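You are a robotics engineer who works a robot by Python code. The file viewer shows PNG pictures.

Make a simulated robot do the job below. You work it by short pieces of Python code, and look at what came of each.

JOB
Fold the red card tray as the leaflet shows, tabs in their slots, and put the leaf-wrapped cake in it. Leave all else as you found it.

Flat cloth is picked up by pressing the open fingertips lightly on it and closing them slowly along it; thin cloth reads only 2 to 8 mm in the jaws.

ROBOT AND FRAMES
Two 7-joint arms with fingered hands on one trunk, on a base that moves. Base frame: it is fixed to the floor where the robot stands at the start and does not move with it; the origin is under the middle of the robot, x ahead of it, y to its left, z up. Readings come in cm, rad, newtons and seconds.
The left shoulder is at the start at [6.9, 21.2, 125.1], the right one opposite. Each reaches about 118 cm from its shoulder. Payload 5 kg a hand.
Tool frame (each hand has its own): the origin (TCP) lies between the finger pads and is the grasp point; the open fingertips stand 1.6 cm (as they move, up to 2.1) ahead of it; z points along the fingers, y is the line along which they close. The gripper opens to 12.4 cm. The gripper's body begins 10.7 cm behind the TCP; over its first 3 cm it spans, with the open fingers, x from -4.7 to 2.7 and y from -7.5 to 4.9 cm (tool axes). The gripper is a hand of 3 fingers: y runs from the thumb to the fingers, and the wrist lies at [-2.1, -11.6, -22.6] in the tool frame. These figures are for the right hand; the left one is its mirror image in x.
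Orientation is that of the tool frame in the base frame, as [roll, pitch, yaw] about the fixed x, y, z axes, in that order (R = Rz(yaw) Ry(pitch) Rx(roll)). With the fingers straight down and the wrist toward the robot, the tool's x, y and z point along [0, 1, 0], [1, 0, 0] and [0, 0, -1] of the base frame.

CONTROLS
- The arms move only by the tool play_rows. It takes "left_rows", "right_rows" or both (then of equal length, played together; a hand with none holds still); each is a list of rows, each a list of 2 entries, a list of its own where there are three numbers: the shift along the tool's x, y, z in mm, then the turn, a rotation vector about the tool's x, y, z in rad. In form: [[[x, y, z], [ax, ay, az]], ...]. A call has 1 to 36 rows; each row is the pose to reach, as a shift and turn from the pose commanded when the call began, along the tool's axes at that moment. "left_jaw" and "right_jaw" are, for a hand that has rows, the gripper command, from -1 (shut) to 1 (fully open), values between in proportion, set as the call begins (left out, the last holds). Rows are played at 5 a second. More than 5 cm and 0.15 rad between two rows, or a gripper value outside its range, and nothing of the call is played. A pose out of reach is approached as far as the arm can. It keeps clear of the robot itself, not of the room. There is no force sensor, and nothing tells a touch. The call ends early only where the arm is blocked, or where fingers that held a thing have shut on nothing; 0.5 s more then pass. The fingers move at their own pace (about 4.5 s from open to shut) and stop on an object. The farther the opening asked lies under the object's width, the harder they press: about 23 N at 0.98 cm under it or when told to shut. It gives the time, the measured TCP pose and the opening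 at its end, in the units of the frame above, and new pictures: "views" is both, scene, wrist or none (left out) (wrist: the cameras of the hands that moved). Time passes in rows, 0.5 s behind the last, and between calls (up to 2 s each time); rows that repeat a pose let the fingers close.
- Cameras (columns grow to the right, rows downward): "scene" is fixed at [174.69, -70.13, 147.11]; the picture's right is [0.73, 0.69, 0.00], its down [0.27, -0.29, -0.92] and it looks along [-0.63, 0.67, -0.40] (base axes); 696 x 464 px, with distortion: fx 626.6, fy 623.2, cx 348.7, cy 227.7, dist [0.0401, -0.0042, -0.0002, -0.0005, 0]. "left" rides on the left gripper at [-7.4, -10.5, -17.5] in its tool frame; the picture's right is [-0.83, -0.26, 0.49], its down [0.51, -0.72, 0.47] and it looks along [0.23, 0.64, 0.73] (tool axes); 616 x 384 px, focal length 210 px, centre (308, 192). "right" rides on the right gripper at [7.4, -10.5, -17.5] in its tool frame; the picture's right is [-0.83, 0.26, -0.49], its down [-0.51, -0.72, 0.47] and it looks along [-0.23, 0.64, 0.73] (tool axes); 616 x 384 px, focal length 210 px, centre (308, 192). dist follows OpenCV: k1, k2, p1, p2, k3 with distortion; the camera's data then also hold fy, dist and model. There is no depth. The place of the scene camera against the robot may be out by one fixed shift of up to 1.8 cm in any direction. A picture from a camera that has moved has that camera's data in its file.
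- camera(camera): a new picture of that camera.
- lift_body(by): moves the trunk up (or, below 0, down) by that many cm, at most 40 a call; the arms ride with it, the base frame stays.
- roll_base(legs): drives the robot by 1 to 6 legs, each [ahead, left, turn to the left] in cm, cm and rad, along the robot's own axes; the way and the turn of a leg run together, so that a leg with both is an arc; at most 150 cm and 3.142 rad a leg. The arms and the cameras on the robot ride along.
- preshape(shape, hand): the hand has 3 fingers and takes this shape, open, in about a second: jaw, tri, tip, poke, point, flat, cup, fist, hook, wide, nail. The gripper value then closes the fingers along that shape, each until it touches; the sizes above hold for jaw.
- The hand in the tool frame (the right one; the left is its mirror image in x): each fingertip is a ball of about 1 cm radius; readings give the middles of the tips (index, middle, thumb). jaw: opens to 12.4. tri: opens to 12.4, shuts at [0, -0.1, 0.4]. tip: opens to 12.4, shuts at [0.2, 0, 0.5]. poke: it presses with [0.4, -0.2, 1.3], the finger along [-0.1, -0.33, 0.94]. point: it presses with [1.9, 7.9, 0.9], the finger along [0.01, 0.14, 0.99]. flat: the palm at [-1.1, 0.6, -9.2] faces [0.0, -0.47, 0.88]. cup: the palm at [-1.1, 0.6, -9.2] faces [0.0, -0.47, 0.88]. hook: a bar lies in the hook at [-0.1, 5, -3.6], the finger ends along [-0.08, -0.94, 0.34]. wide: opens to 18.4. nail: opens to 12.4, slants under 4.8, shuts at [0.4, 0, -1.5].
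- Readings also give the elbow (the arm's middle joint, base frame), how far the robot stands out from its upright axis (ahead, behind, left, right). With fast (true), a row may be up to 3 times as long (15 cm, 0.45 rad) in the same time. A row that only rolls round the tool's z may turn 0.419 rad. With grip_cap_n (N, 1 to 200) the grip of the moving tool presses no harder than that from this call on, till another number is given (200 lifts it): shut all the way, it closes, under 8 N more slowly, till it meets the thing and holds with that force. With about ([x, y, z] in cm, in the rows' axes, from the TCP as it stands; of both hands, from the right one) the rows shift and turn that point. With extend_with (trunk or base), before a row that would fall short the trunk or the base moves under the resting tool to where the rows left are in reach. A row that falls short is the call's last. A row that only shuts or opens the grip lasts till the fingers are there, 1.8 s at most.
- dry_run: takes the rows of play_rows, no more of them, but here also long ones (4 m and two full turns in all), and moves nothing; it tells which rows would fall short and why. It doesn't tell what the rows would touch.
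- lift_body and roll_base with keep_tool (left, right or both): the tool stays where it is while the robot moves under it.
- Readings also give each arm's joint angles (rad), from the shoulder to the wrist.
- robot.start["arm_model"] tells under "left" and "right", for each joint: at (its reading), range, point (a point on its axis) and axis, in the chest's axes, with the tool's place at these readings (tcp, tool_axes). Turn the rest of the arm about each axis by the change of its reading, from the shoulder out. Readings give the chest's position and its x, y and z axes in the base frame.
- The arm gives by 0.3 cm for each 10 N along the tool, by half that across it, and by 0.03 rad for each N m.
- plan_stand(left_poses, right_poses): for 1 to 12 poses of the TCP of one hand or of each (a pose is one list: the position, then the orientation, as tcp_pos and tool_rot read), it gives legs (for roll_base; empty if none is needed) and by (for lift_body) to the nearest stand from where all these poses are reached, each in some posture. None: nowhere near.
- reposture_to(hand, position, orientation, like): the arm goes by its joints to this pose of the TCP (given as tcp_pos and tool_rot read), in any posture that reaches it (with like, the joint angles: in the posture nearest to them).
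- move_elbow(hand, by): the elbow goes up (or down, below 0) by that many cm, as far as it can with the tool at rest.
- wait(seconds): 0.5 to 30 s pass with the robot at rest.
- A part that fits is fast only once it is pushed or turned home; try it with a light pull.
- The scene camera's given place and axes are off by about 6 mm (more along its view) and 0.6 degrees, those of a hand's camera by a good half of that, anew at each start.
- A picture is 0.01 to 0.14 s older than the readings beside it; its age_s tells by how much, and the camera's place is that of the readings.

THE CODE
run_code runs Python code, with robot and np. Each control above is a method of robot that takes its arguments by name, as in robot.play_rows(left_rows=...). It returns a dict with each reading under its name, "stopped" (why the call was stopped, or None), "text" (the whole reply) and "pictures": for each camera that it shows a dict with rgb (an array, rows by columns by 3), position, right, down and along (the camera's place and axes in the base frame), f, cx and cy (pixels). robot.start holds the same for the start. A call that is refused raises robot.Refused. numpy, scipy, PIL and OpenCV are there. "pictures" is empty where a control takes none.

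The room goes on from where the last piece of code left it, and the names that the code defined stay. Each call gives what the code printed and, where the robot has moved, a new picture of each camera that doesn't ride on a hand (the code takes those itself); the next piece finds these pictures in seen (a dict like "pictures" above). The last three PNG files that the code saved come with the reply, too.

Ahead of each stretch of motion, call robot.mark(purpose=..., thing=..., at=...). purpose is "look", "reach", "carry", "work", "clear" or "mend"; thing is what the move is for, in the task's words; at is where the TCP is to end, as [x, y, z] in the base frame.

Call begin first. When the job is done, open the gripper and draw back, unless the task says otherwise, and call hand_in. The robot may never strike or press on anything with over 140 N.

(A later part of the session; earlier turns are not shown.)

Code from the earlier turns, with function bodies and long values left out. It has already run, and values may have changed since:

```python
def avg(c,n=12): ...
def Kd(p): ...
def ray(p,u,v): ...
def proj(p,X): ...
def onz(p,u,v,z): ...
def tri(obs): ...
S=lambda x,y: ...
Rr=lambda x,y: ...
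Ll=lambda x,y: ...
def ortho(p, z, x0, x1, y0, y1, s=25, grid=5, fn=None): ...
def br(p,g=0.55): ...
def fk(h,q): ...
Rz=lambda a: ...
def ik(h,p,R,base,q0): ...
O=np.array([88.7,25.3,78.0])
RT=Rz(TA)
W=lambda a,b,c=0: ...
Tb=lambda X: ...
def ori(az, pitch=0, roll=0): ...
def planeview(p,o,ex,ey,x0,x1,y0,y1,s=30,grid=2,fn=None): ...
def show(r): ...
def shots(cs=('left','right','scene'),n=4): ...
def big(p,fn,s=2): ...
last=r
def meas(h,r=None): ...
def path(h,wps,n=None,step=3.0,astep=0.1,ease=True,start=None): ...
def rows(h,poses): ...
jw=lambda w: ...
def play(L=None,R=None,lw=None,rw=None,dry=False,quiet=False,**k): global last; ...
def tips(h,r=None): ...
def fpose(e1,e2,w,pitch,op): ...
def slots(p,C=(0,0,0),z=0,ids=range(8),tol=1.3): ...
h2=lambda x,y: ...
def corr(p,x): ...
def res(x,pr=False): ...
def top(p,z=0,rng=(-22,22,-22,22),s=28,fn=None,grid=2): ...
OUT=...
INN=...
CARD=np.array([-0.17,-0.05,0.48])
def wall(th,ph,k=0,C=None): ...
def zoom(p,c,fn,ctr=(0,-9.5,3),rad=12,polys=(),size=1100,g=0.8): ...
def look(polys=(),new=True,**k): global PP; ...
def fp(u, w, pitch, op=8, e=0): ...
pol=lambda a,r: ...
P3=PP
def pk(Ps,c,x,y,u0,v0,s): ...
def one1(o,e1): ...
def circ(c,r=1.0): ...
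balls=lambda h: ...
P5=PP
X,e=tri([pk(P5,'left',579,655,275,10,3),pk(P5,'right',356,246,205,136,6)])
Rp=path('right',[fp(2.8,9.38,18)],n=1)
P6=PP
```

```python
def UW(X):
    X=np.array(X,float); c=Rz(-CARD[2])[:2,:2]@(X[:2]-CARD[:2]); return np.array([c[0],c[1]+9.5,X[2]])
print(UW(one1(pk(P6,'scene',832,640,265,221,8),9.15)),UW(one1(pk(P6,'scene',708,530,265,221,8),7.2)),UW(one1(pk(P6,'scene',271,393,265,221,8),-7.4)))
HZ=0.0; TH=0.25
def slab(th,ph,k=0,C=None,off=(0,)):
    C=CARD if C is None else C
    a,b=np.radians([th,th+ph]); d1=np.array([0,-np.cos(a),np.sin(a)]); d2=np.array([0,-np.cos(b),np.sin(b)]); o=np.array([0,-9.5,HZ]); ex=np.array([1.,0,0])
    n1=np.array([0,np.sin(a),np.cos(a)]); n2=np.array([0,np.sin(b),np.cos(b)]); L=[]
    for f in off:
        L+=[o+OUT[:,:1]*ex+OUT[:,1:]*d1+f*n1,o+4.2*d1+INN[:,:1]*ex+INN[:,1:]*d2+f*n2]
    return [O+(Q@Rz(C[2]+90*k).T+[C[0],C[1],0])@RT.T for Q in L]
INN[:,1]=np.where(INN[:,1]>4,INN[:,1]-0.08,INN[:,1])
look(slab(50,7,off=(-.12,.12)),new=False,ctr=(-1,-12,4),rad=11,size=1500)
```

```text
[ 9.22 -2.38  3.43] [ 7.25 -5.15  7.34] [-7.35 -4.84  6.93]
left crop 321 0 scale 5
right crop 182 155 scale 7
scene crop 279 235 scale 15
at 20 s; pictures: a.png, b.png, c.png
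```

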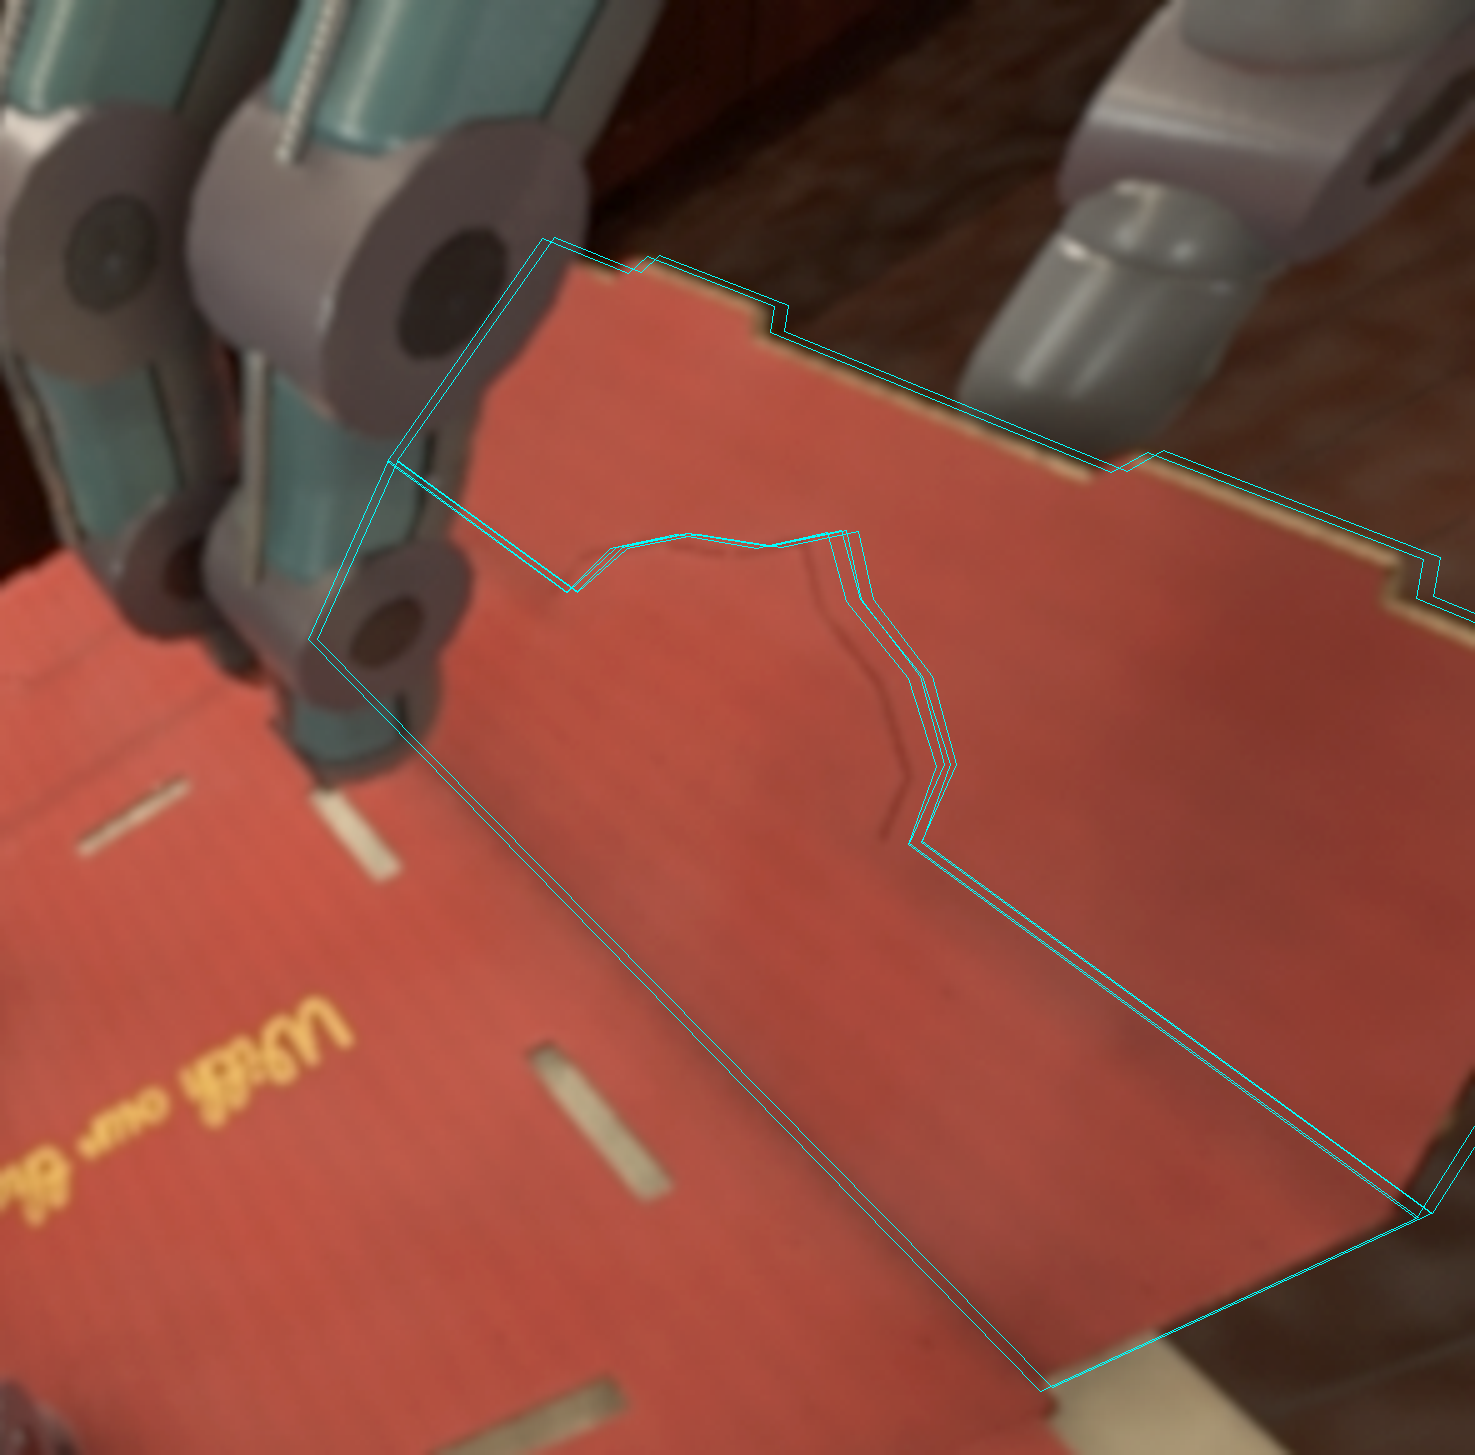

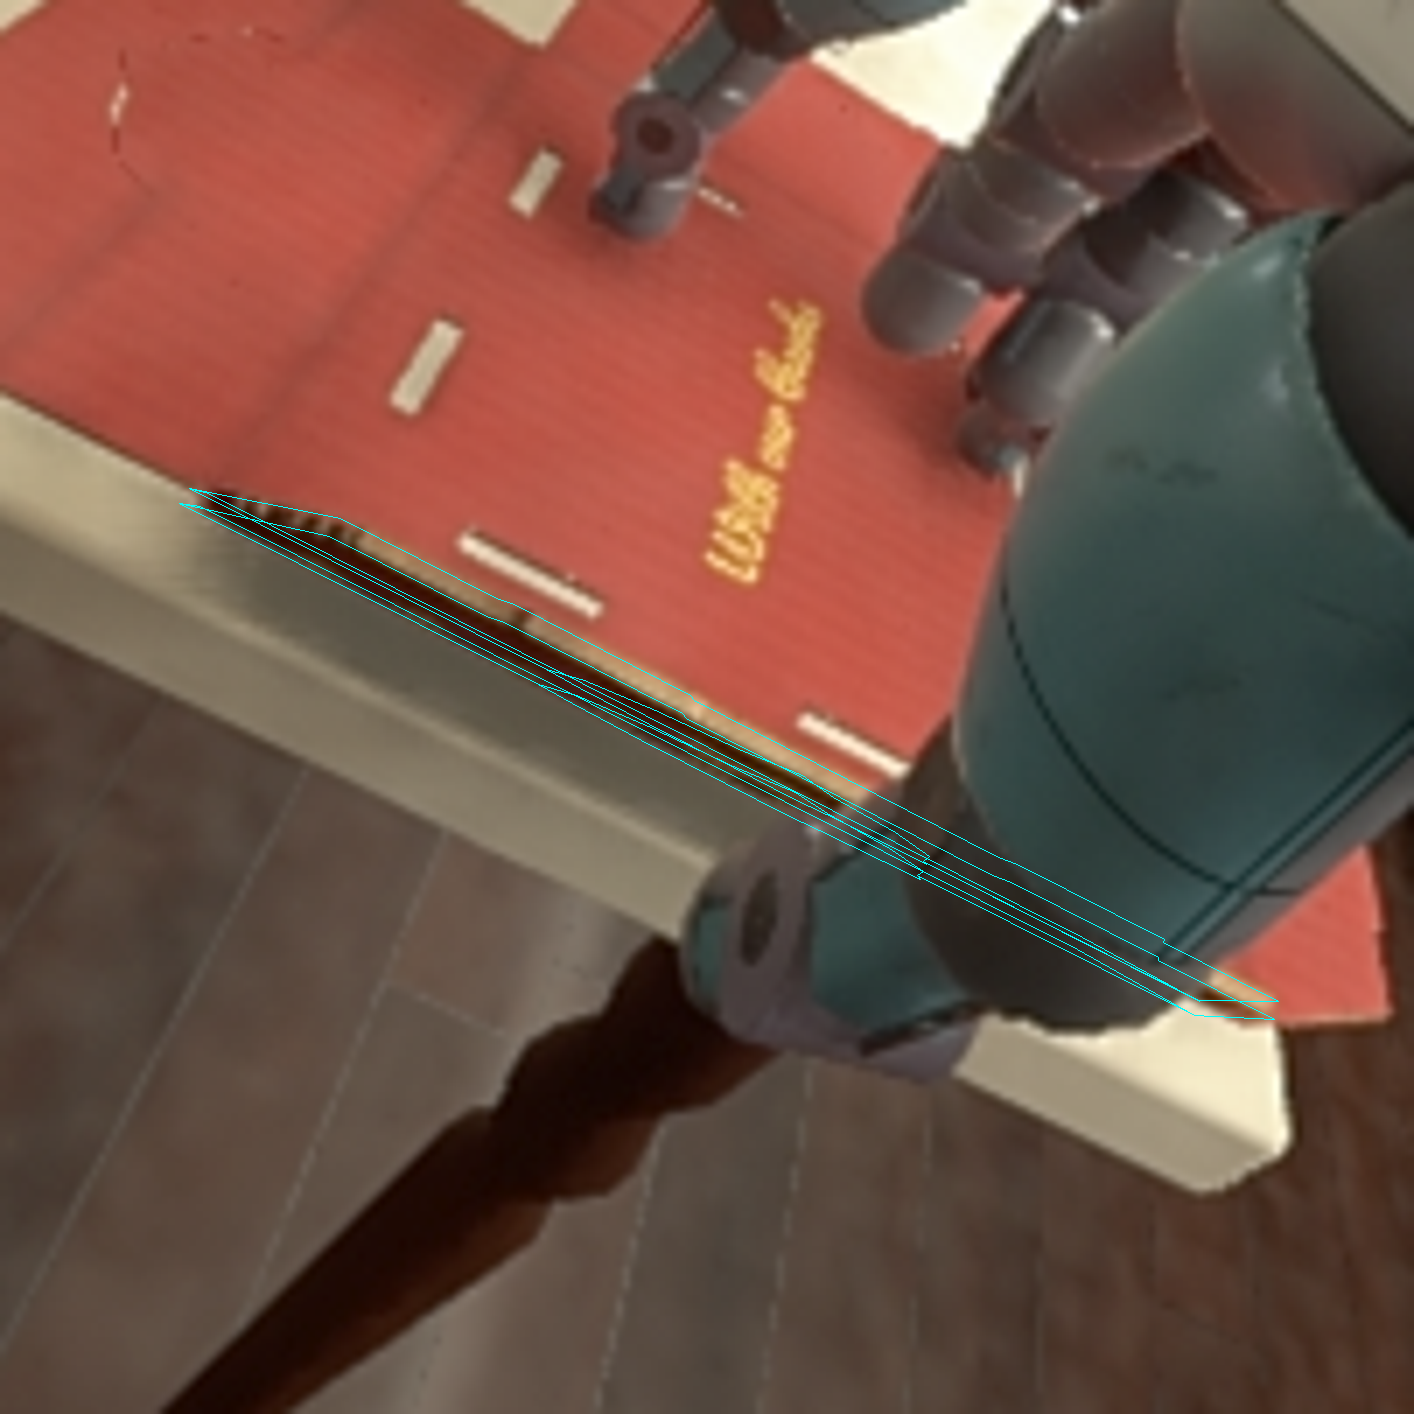

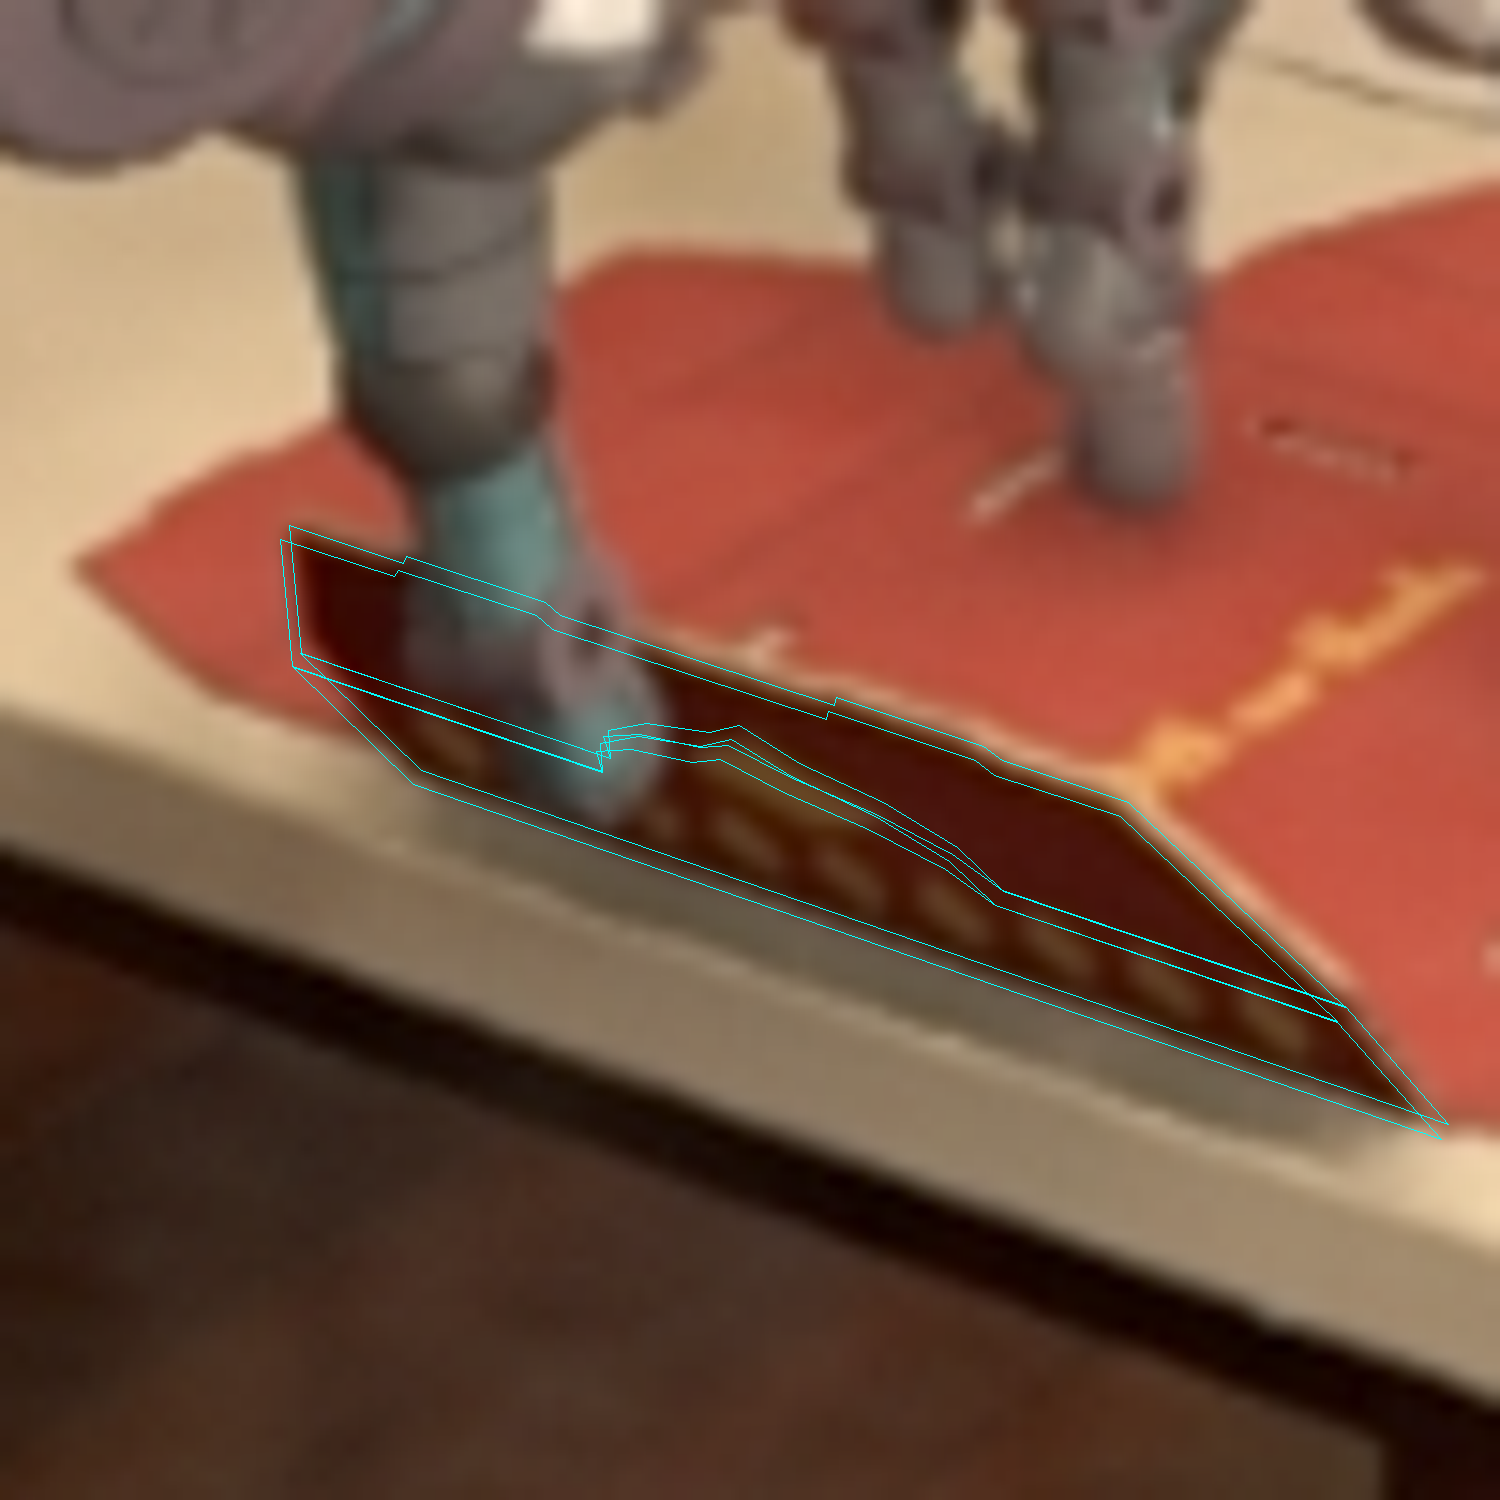

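```python
RB=0.85; AA=4.15; BB=4.45
dv=lambda a:np.array([-np.cos(np.radians(a)),np.sin(np.radians(a))])
def vp(c,pitch,nu=90,d=0,dl=0,op=8,e=0):
    # c: (u,w) of the index's end sphere; the middle finger trails it by d and lies dl lower (along direction nu)
    v=(d*dv(nu+90)+dl*dv(nu))/2.4
    x=np.array([-np.sqrt(1-v@v),v[0],v[1]]); z=np.array([0,np.sin(np.radians(pitch)),-np.cos(np.radians(pitch))])
    z[0]=-(z[1:]@x[1:])/x[0]; z/=np.linalg.norm(z); Rl=np.array([x,np.cross(z,x),z]).T
    pl=np.array([e+1.2*x[0],-9.5+c[0],c[1]])-Rl@np.array([0.88,op/2+0.95+0.17,0.55+0.37])
    Rc=Rz(CARD[2]); return W(*(Rc@pl+[CARD[0],CARD[1],0])),RT@Rc@Rl
Rp=path('right',[vp(10.7*dv(88),24,88,.3,.25),vp(11.0*dv(60),34,60,.7,.65),vp(10.6*dv(49),39,49,.85,.8),vp(9.65*dv(48),40,48,.85,.8)],step=2,astep=.11)
robot.mark(purpose='mend',thing='red card tray, first wall',at=Rp[-1][0].tolist())
Rq=path('right',[vp(9.63*dv(a),np.interp(a,[48,99],[40,22]),a,.85,.8) for a in (58,68,78,88,99)],step=1.4,start=Rp[-1])
print(len(Rp),len(Rq)); r=play(R=Rp+Rq,dry=True)
if 'every row is in reach' in r['text']:
    play(R=Rp+Rq); look(slab(94,10)+balls('right'),ctr=(-2,-8.5,6),rad=9)
```

```text
8 8
every row is in reach
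right fingertips at the last pose, as now bent (base frame): [[88.6, 16.8, 87.8], [90.8, 16.1, 87.2], [85.8, 7.5, 84.9]]
stopped None t 23.6
left T [0.14 3.45 1.82] err [ 0.14 -0.05  0.52] aerr [ 0.1  0.4 -0.2] w 8.8 elb [-54.6   -3.85  20.94] q [0.833, 0.333, -0.634, 1.381, 0.712, -1.07, -0.197] 
   tips [[-0.84, 5.43, 0.54], [1.51, 5.45, 0.45], [0.03, -5.48, 0.31]] T [[5.57, 2.59, 1.32], [5.6, 4.94, 1.41], [-5.34, 3.5, 1.47]]
right T [ -2.73 -13.07   8.7 ] err [-0.08 -0.02  0.01] aerr [ 0.   0.2 -0.2] w 8.06 elb [-13.84 -74.69  19.06] q [0.541, 0.586, -0.607, 1.904, 0.621, -0.817, 0.401] 
   tips [[0.87, 4.96, 0.41], [-1.53, 4.88, 0.38], [0.03, -5.08, 0.44]] T [[-1.22, -8.41, 9.93], [0.85, -9.44, 9.27], [-5.2, -17.15, 6.9]]
left crop 298 26 scale 4
right crop 227 148 scale 7
scene crop 294 229 scale 13
at 24 s; pictures: scene, a.png, b.png, c.png
```

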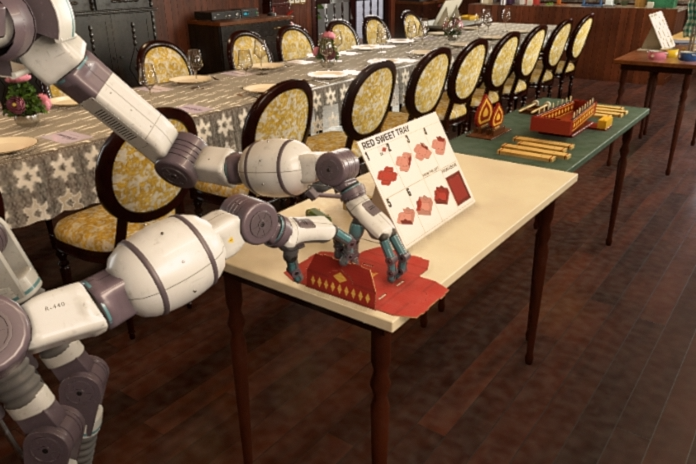

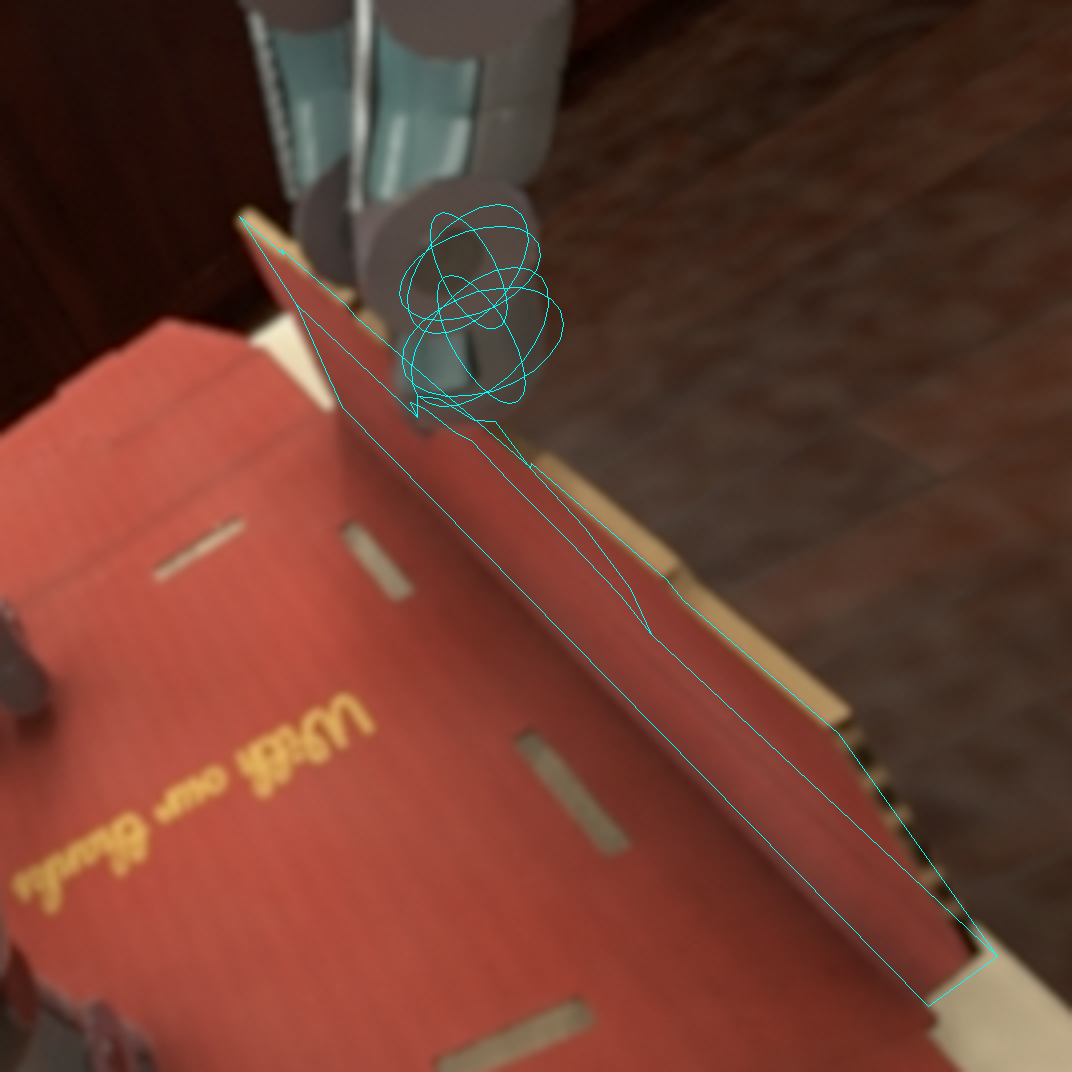

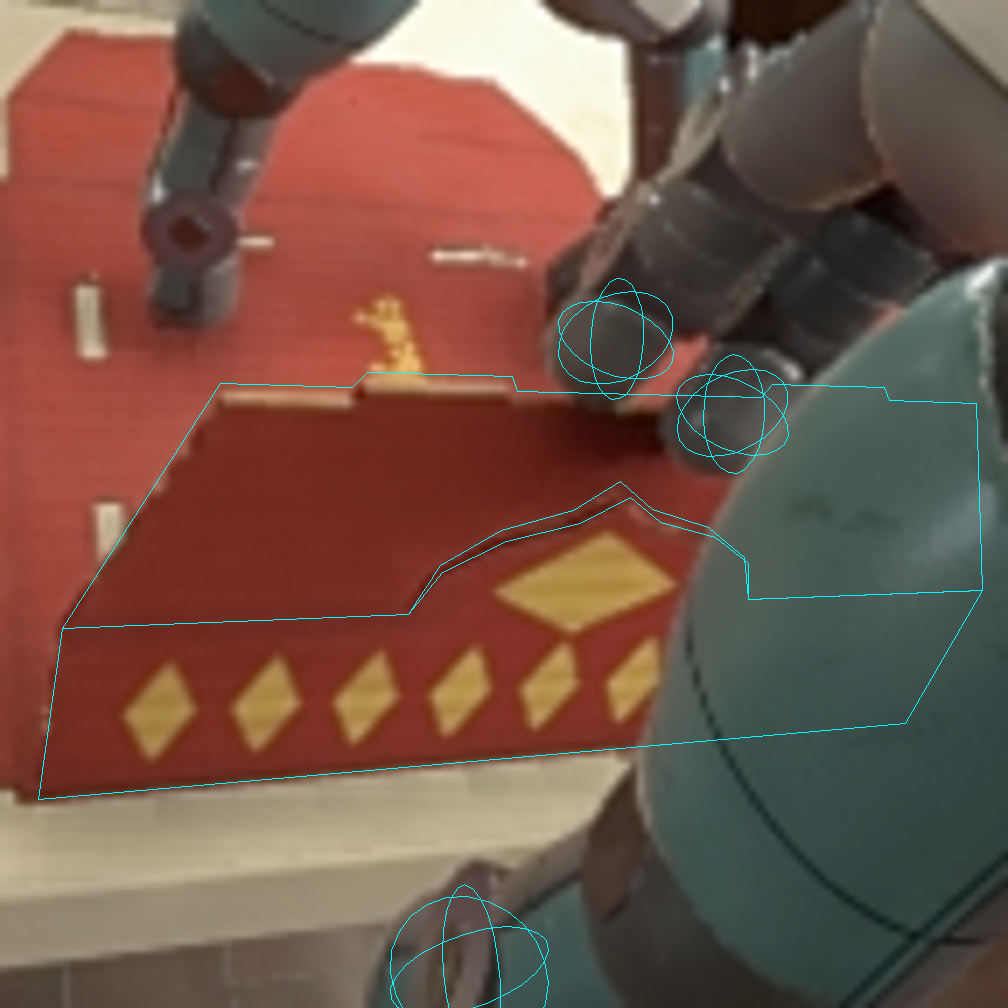

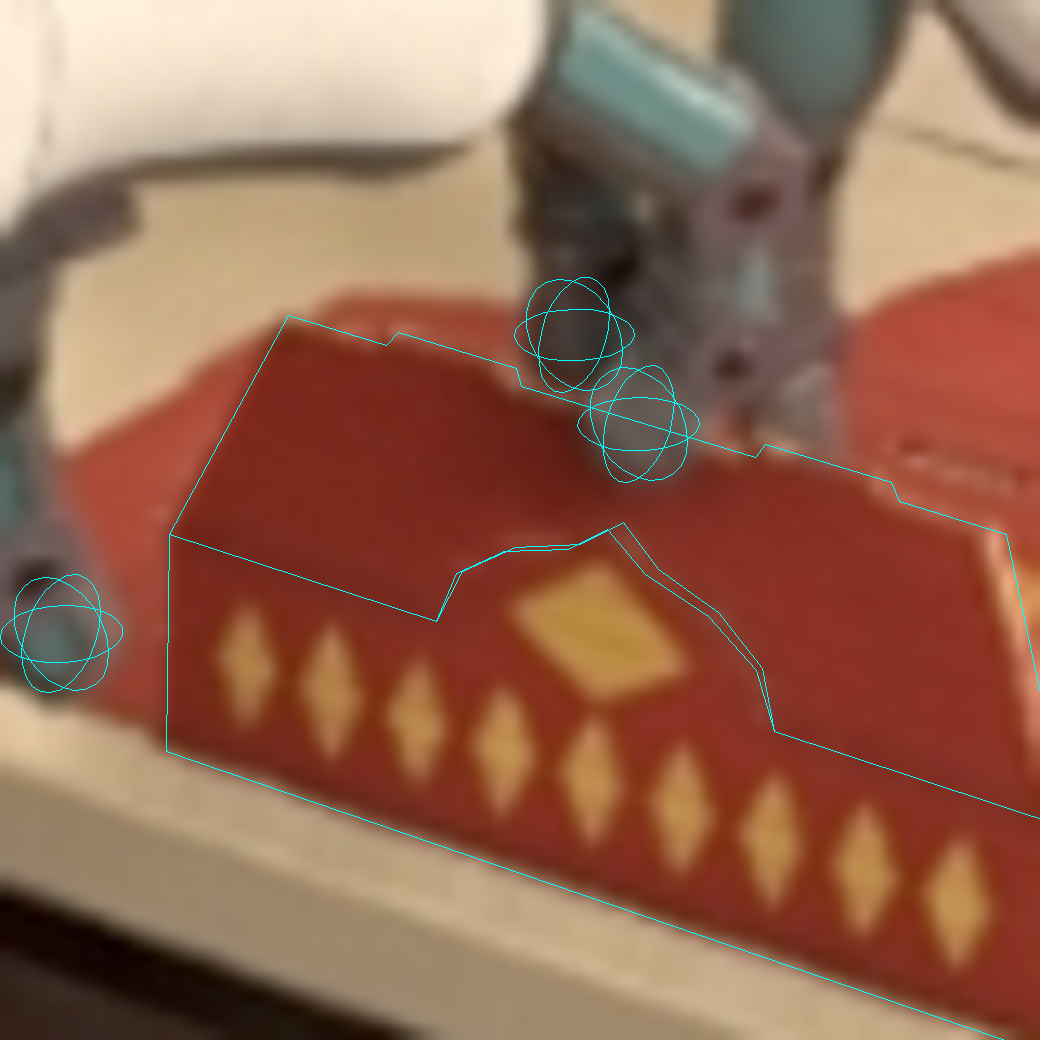

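```python
def cc(th,ph,nu):
    ps=th+ph; T=AA*dv(th)
    if ps-90<=nu: return T+BB*dv(ps)+0.12*dv(ps-90)+RB*dv(nu)
    return T+(BB-RB*np.radians(ps-90-nu))*dv(ps)+(RB+.12)*dv(ps-90)
Rp=path('right',[vp(cc(th,ph,100),22,99,.85,dl) for th,ph,dl in [(94,13,.8),(91,24,.75),(92,36,.6),(93,50,.4)]],step=0.6)
robot.mark(purpose='work',thing='red card tray, first wall',at=Rp[-1][0].tolist())
print(len(Rp)); play(R=Rp); look(slab(93,50)+balls('right'),ctr=(-2,-8.5,5),rad=10)
```

```text
6
stopped None t 25.3
left T [0.12 3.45 1.82] err [ 0.12 -0.05  0.52] aerr [ 0.1  0.4 -0.2] w 8.78 elb [-54.6   -3.85  20.94] q [0.833, 0.335, -0.634, 1.381, 0.712, -1.07, -0.199] 
   tips [[-0.84, 5.43, 0.54], [1.51, 5.45, 0.45], [0.03, -5.48, 0.31]] T [[5.55, 2.59, 1.32], [5.58, 4.94, 1.41], [-5.36, 3.51, 1.47]]
right T [ -2.37 -10.77   6.84] err [ 0.04 -0.03  0.17] aerr [ 0.4 -0.1  0.2] w 8.23 elb [-14.81 -72.98  17.64] q [0.534, 0.534, -0.648, 1.873, 0.433, -0.747, 0.339] 
   tips [[0.95, 5.21, 0.52], [-1.44, 4.91, 0.47], [0.03, -5.08, 0.44]] T [[-1.25, -5.79, 8.37], [0.84, -6.94, 8.05], [-4.3, -14.91, 4.58]]
left crop 290 26 scale 3
right crop 213 143 scale 6
scene crop 289 228 scale 12
at 25 s; pictures: scene, a.png, b.png, c.png
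```

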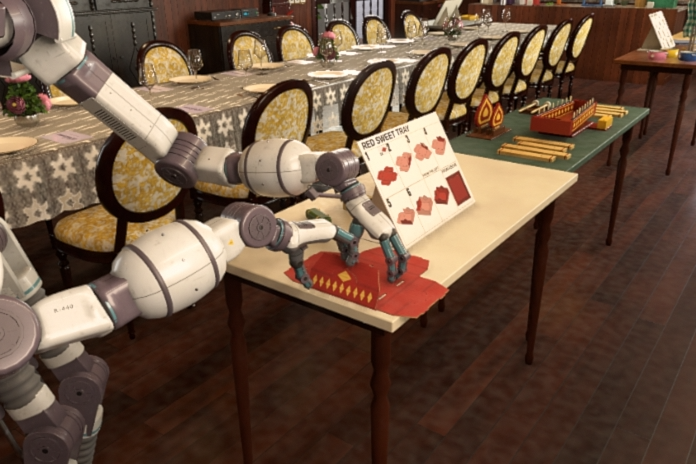

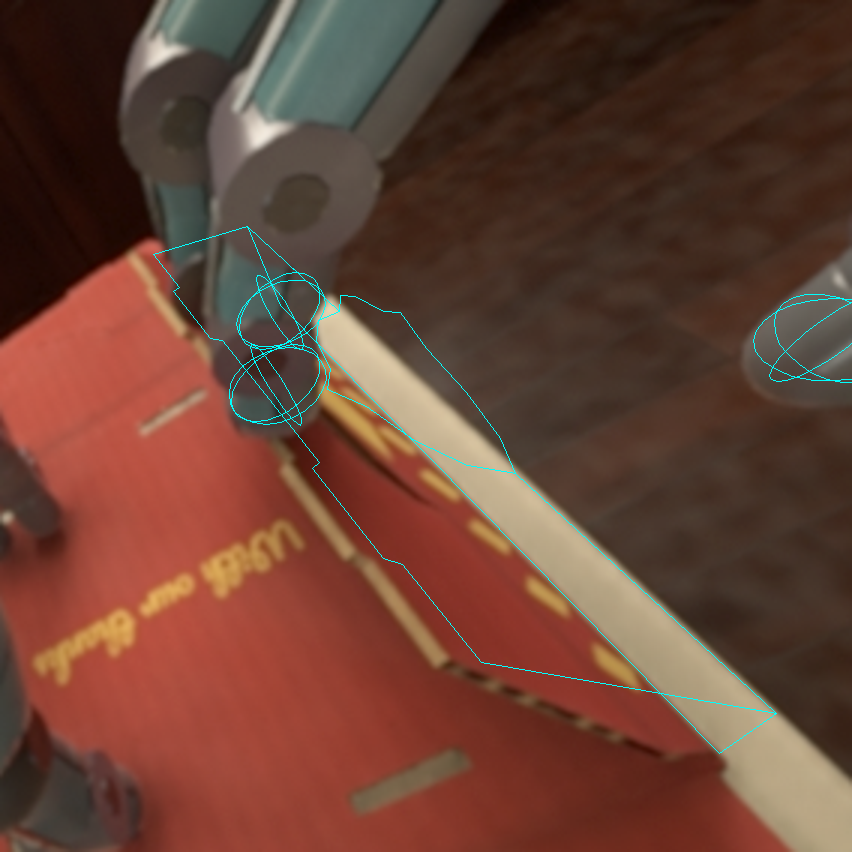

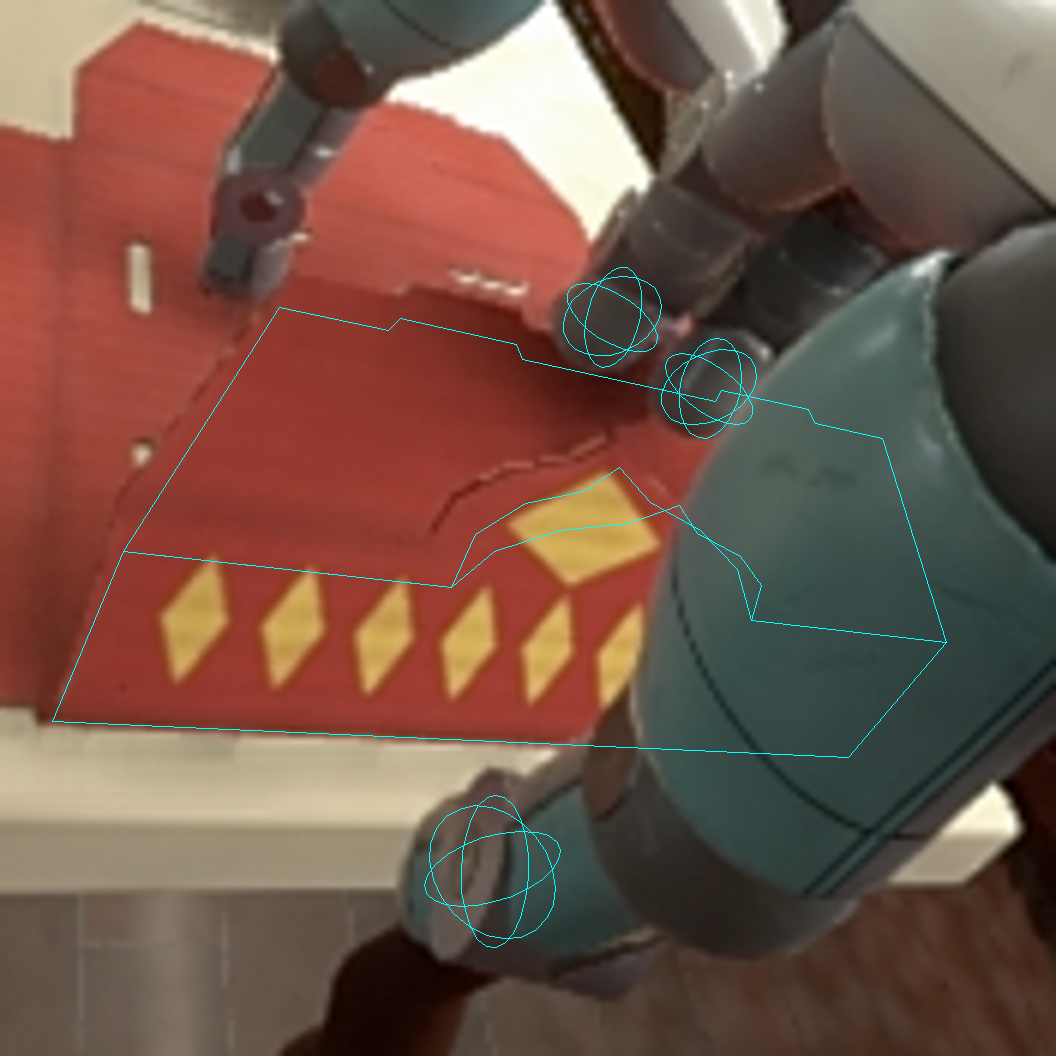

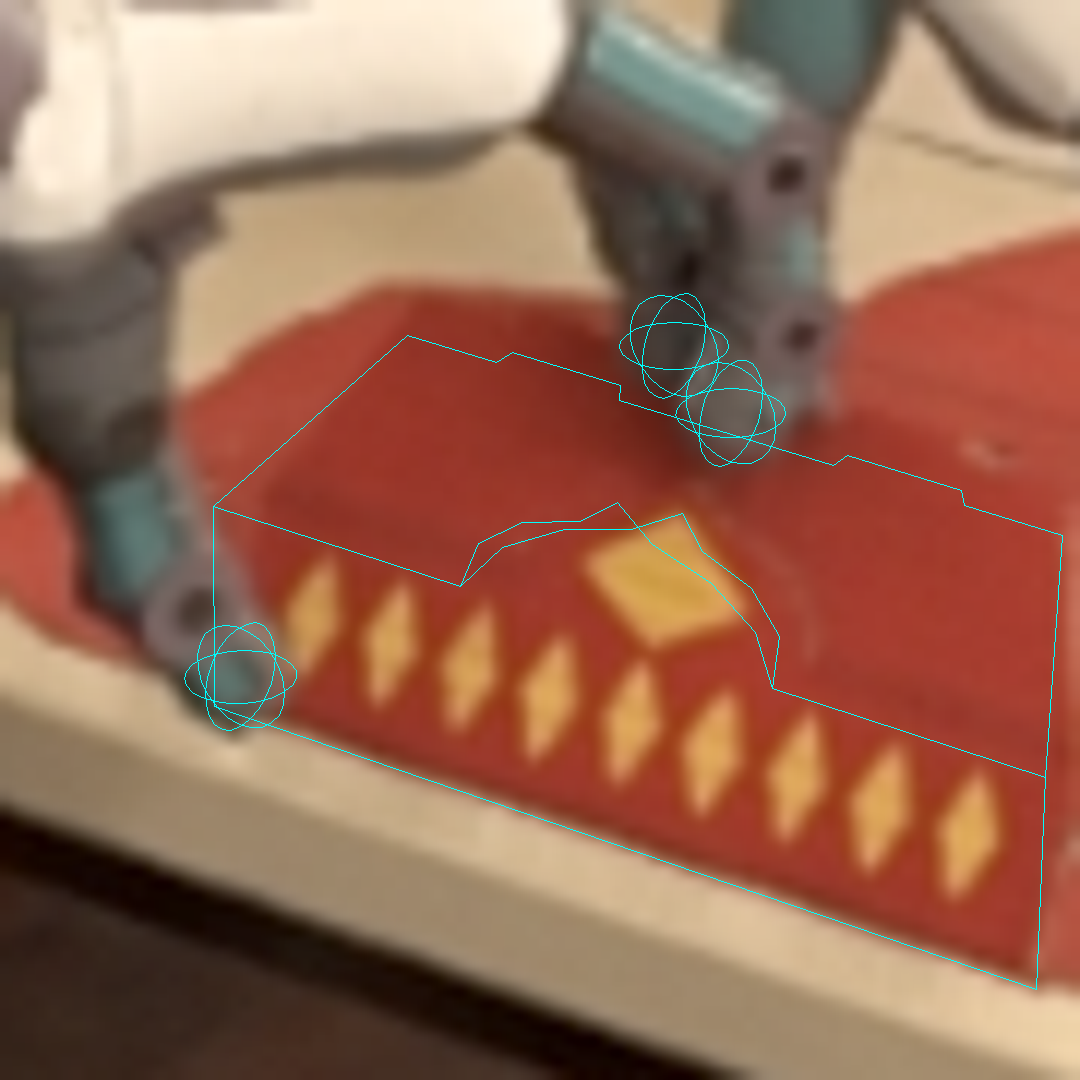

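```python
P7=PP
X,e=tri([pk(P7,'left',446,660,290,26,3),pk(P7,'right',275,285,213,143,6)]); print('W top corner',UW(Tb(X)),e)
Rp=path('right',[vp(9.72*dv(121),20,121,1.2,.8)],n=4)
robot.mark(purpose='mend',thing='red card tray, first wall',at=Rp[-1][0].tolist())
play(R=Rp)
def sph(h='right'):
    p,R=meas(h); return Tb(p+(np.array(last[h+'_fingertips'])[:2]+[0,.17,.37])@R.T)
sb=lambda:sum([circ(c,.85)[:1] for c in sph()],[])
print([UW(c) for c in sph()])
look(slab(113,12)+sb(),ctr=(-2,-7,6),rad=9)
```

```text
W top corner [-7.27  4.26  7.02] [0.15, 0.15]
stopped None t 26.6
left T [0.13 3.46 1.82] err [ 0.13 -0.04  0.52] aerr [ 0.1  0.4 -0.2] w 8.79 elb [-54.6   -3.85  20.94] q [0.833, 0.335, -0.634, 1.381, 0.712, -1.07, -0.199] 
   tips [[-0.84, 5.43, 0.54], [1.51, 5.45, 0.45], [0.03, -5.48, 0.31]] T [[5.56, 2.6, 1.32], [5.59, 4.95, 1.41], [-5.35, 3.52, 1.47]]
right T [-3.43 -9.24  7.14] err [-0.01 -0.11  0.03] aerr [-0.  -0.2  0.1] w 8.11 elb [-24.05 -68.36  12.56] q [0.417, 0.321, -0.562, 1.922, -0.051, -0.911, 0.511] 
   tips [[0.81, 4.72, 0.65], [-1.55, 4.9, 0.49], [0.03, -5.08, 0.44]] T [[-1.34, -5.08, 8.45], [0.62, -6.4, 8.61], [-6.16, -12.79, 4.71]]
[array([-1.04,  4.72,  8.18]), array([0.92, 3.39, 8.34])]
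left crop 280 40 scale 4
right crop 226 146 scale 6
scene crop 298 227 scale 13
at 27 s; pictures: scene, a.png, b.png, c.png
```

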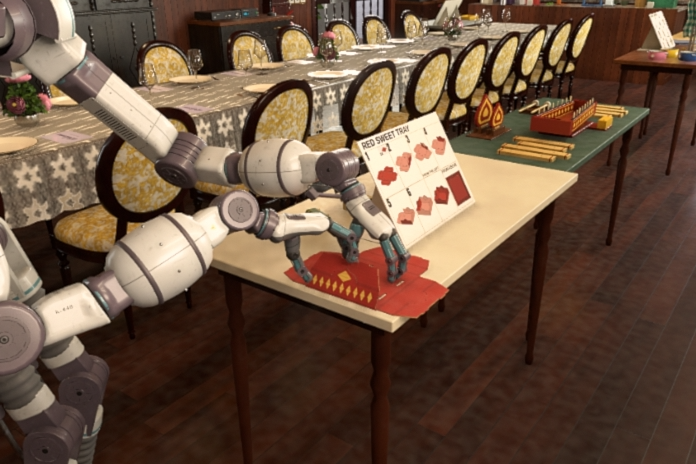

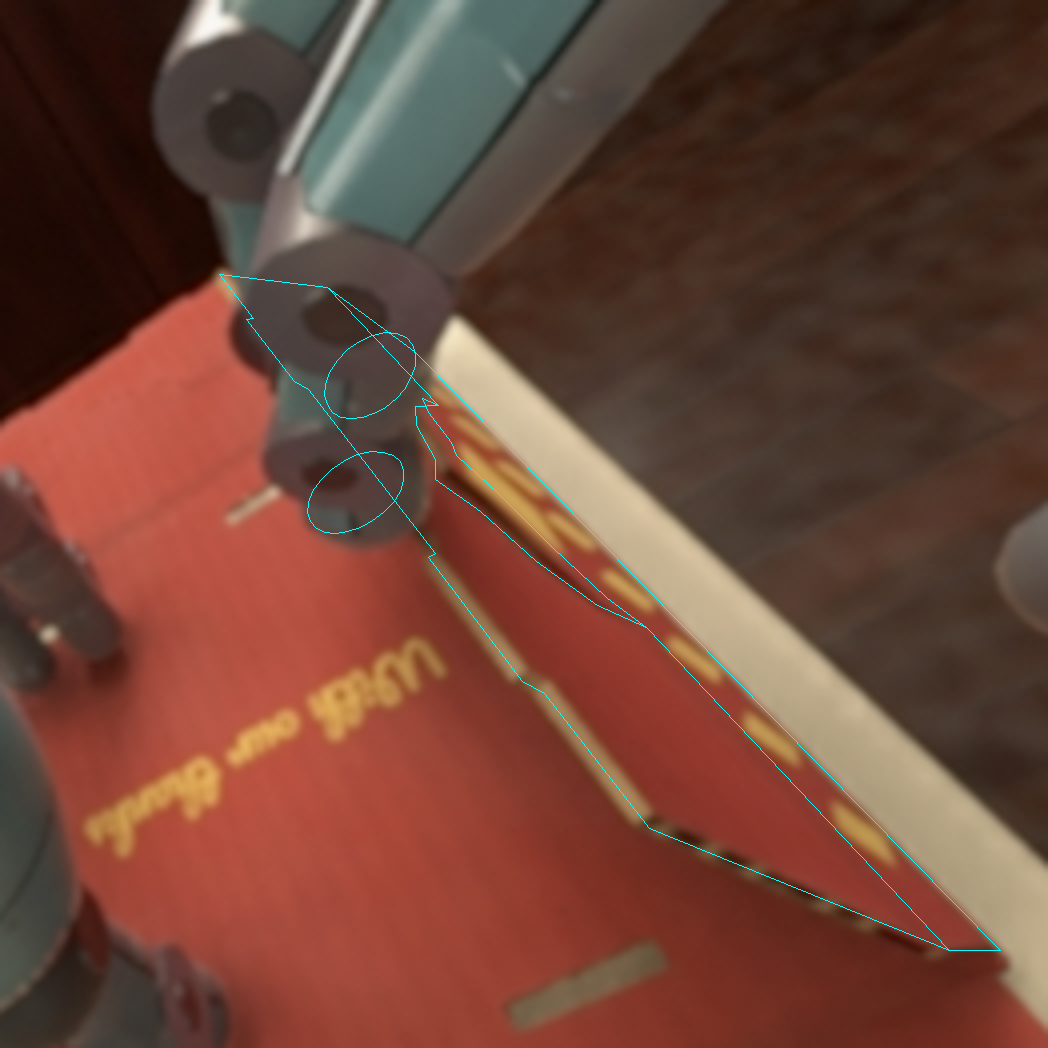

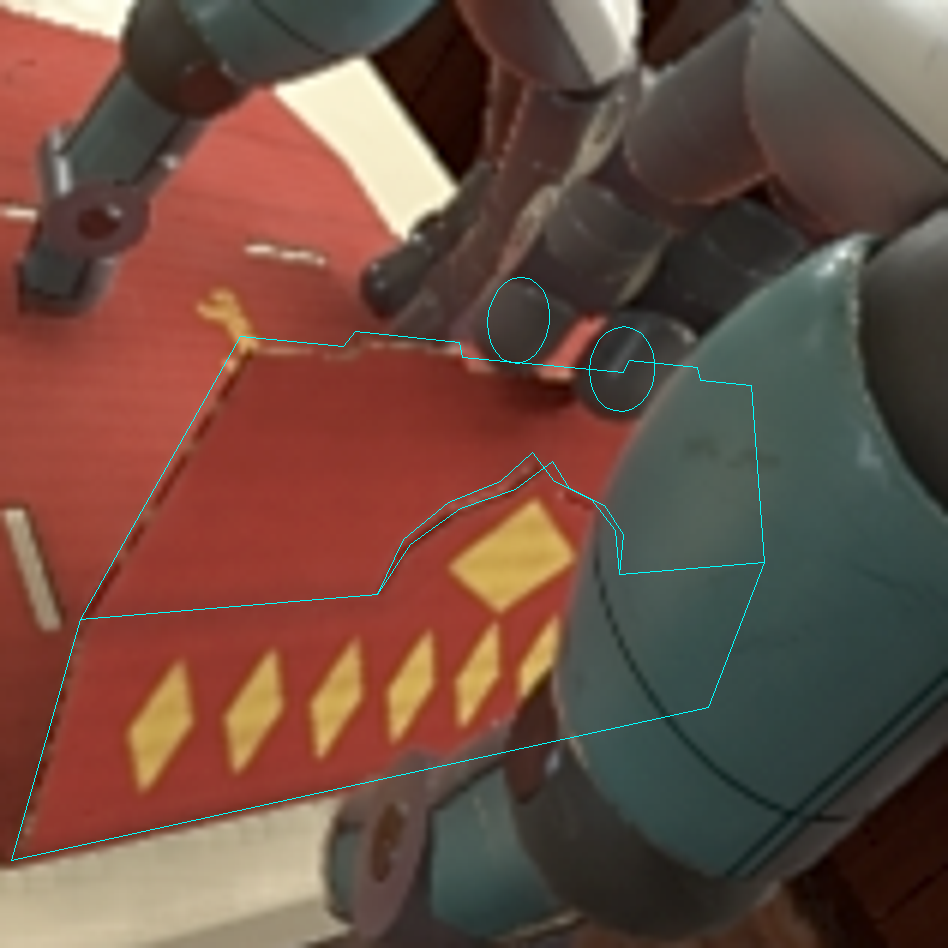

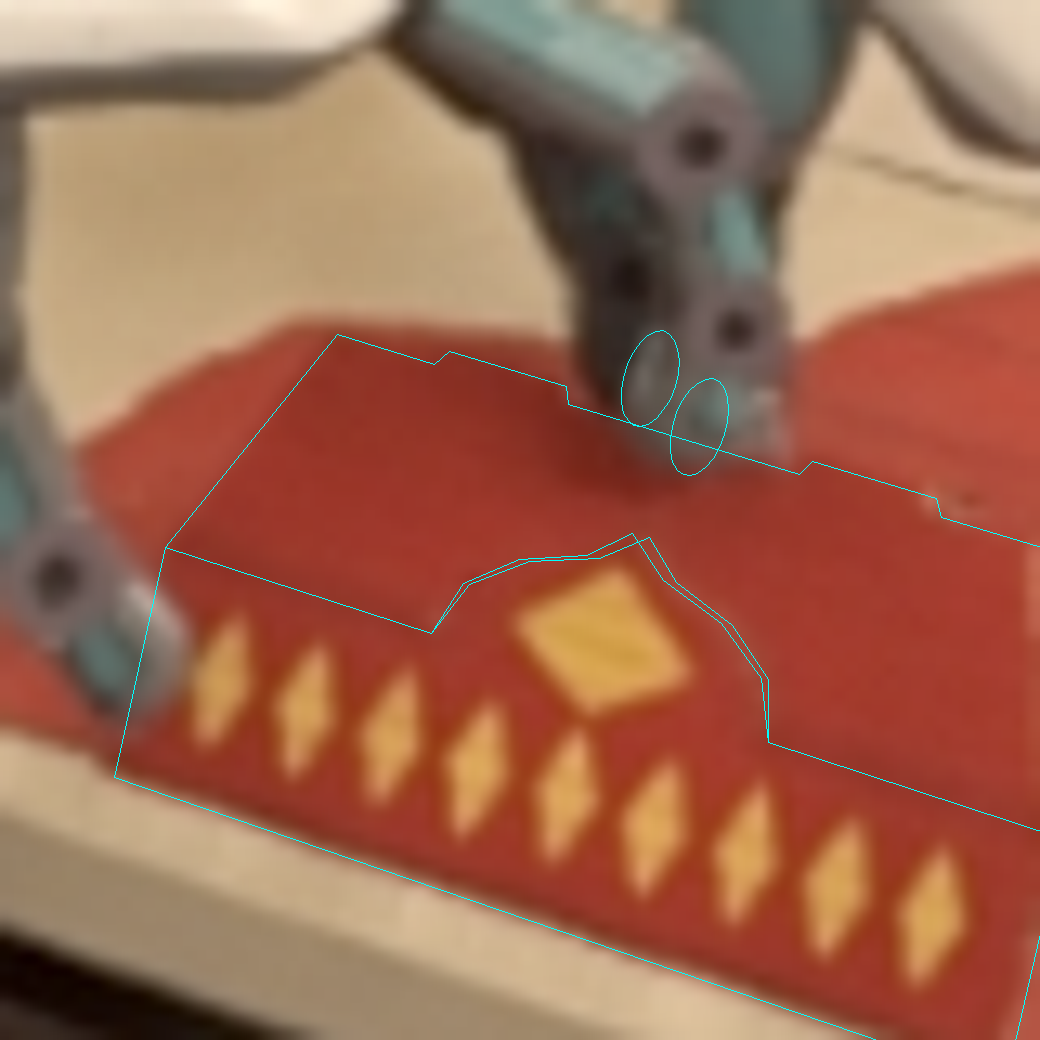

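```python
Rp=path('right',[vp(8.55*dv(121),20,121,1.25,.6)],n=5)
robot.mark(purpose='work',thing='red card tray, first wall',at=Rp[-1][0].tolist())
play(R=Rp); print([UW(c) for c in sph()])
look(slab(93,52)+sb(),ctr=(-2,-7,5),rad=10)
```

```text
stopped None t 28.1
left T [0.11 3.45 1.82] err [ 0.11 -0.05  0.52] aerr [ 0.1  0.4 -0.2] w 8.79 elb [-54.6   -3.85  20.94] q [0.833, 0.333, -0.634, 1.381, 0.712, -1.07, -0.199] 
   tips [[-0.84, 5.43, 0.54], [1.51, 5.45, 0.45], [0.03, -5.48, 0.31]] T [[5.54, 2.59, 1.32], [5.57, 4.94, 1.41], [-5.37, 3.51, 1.47]]
right T [-3.29 -9.81  6.33] err [-0.12  0.01  0.35] aerr [ 0.5 -0.1  0.5] w 8.39 elb [-23.85 -69.26  12.99] q [0.398, 0.342, -0.581, 1.915, -0.108, -0.845, 0.485] 
   tips [[1.04, 5.52, 0.53], [-1.56, 4.98, 0.52], [0.03, -5.08, 0.44]] T [[-1.32, -4.88, 8.24], [0.56, -6.75, 8.14], [-5.66, -13.48, 3.69]]
[array([-1.  ,  4.93,  7.98]), array([0.87, 3.04, 7.88])]
left crop 274 41 scale 3
right crop 214 137 scale 6
scene crop 294 227 scale 12
at 28 s; pictures: scene, a.png, b.png, c.png
```

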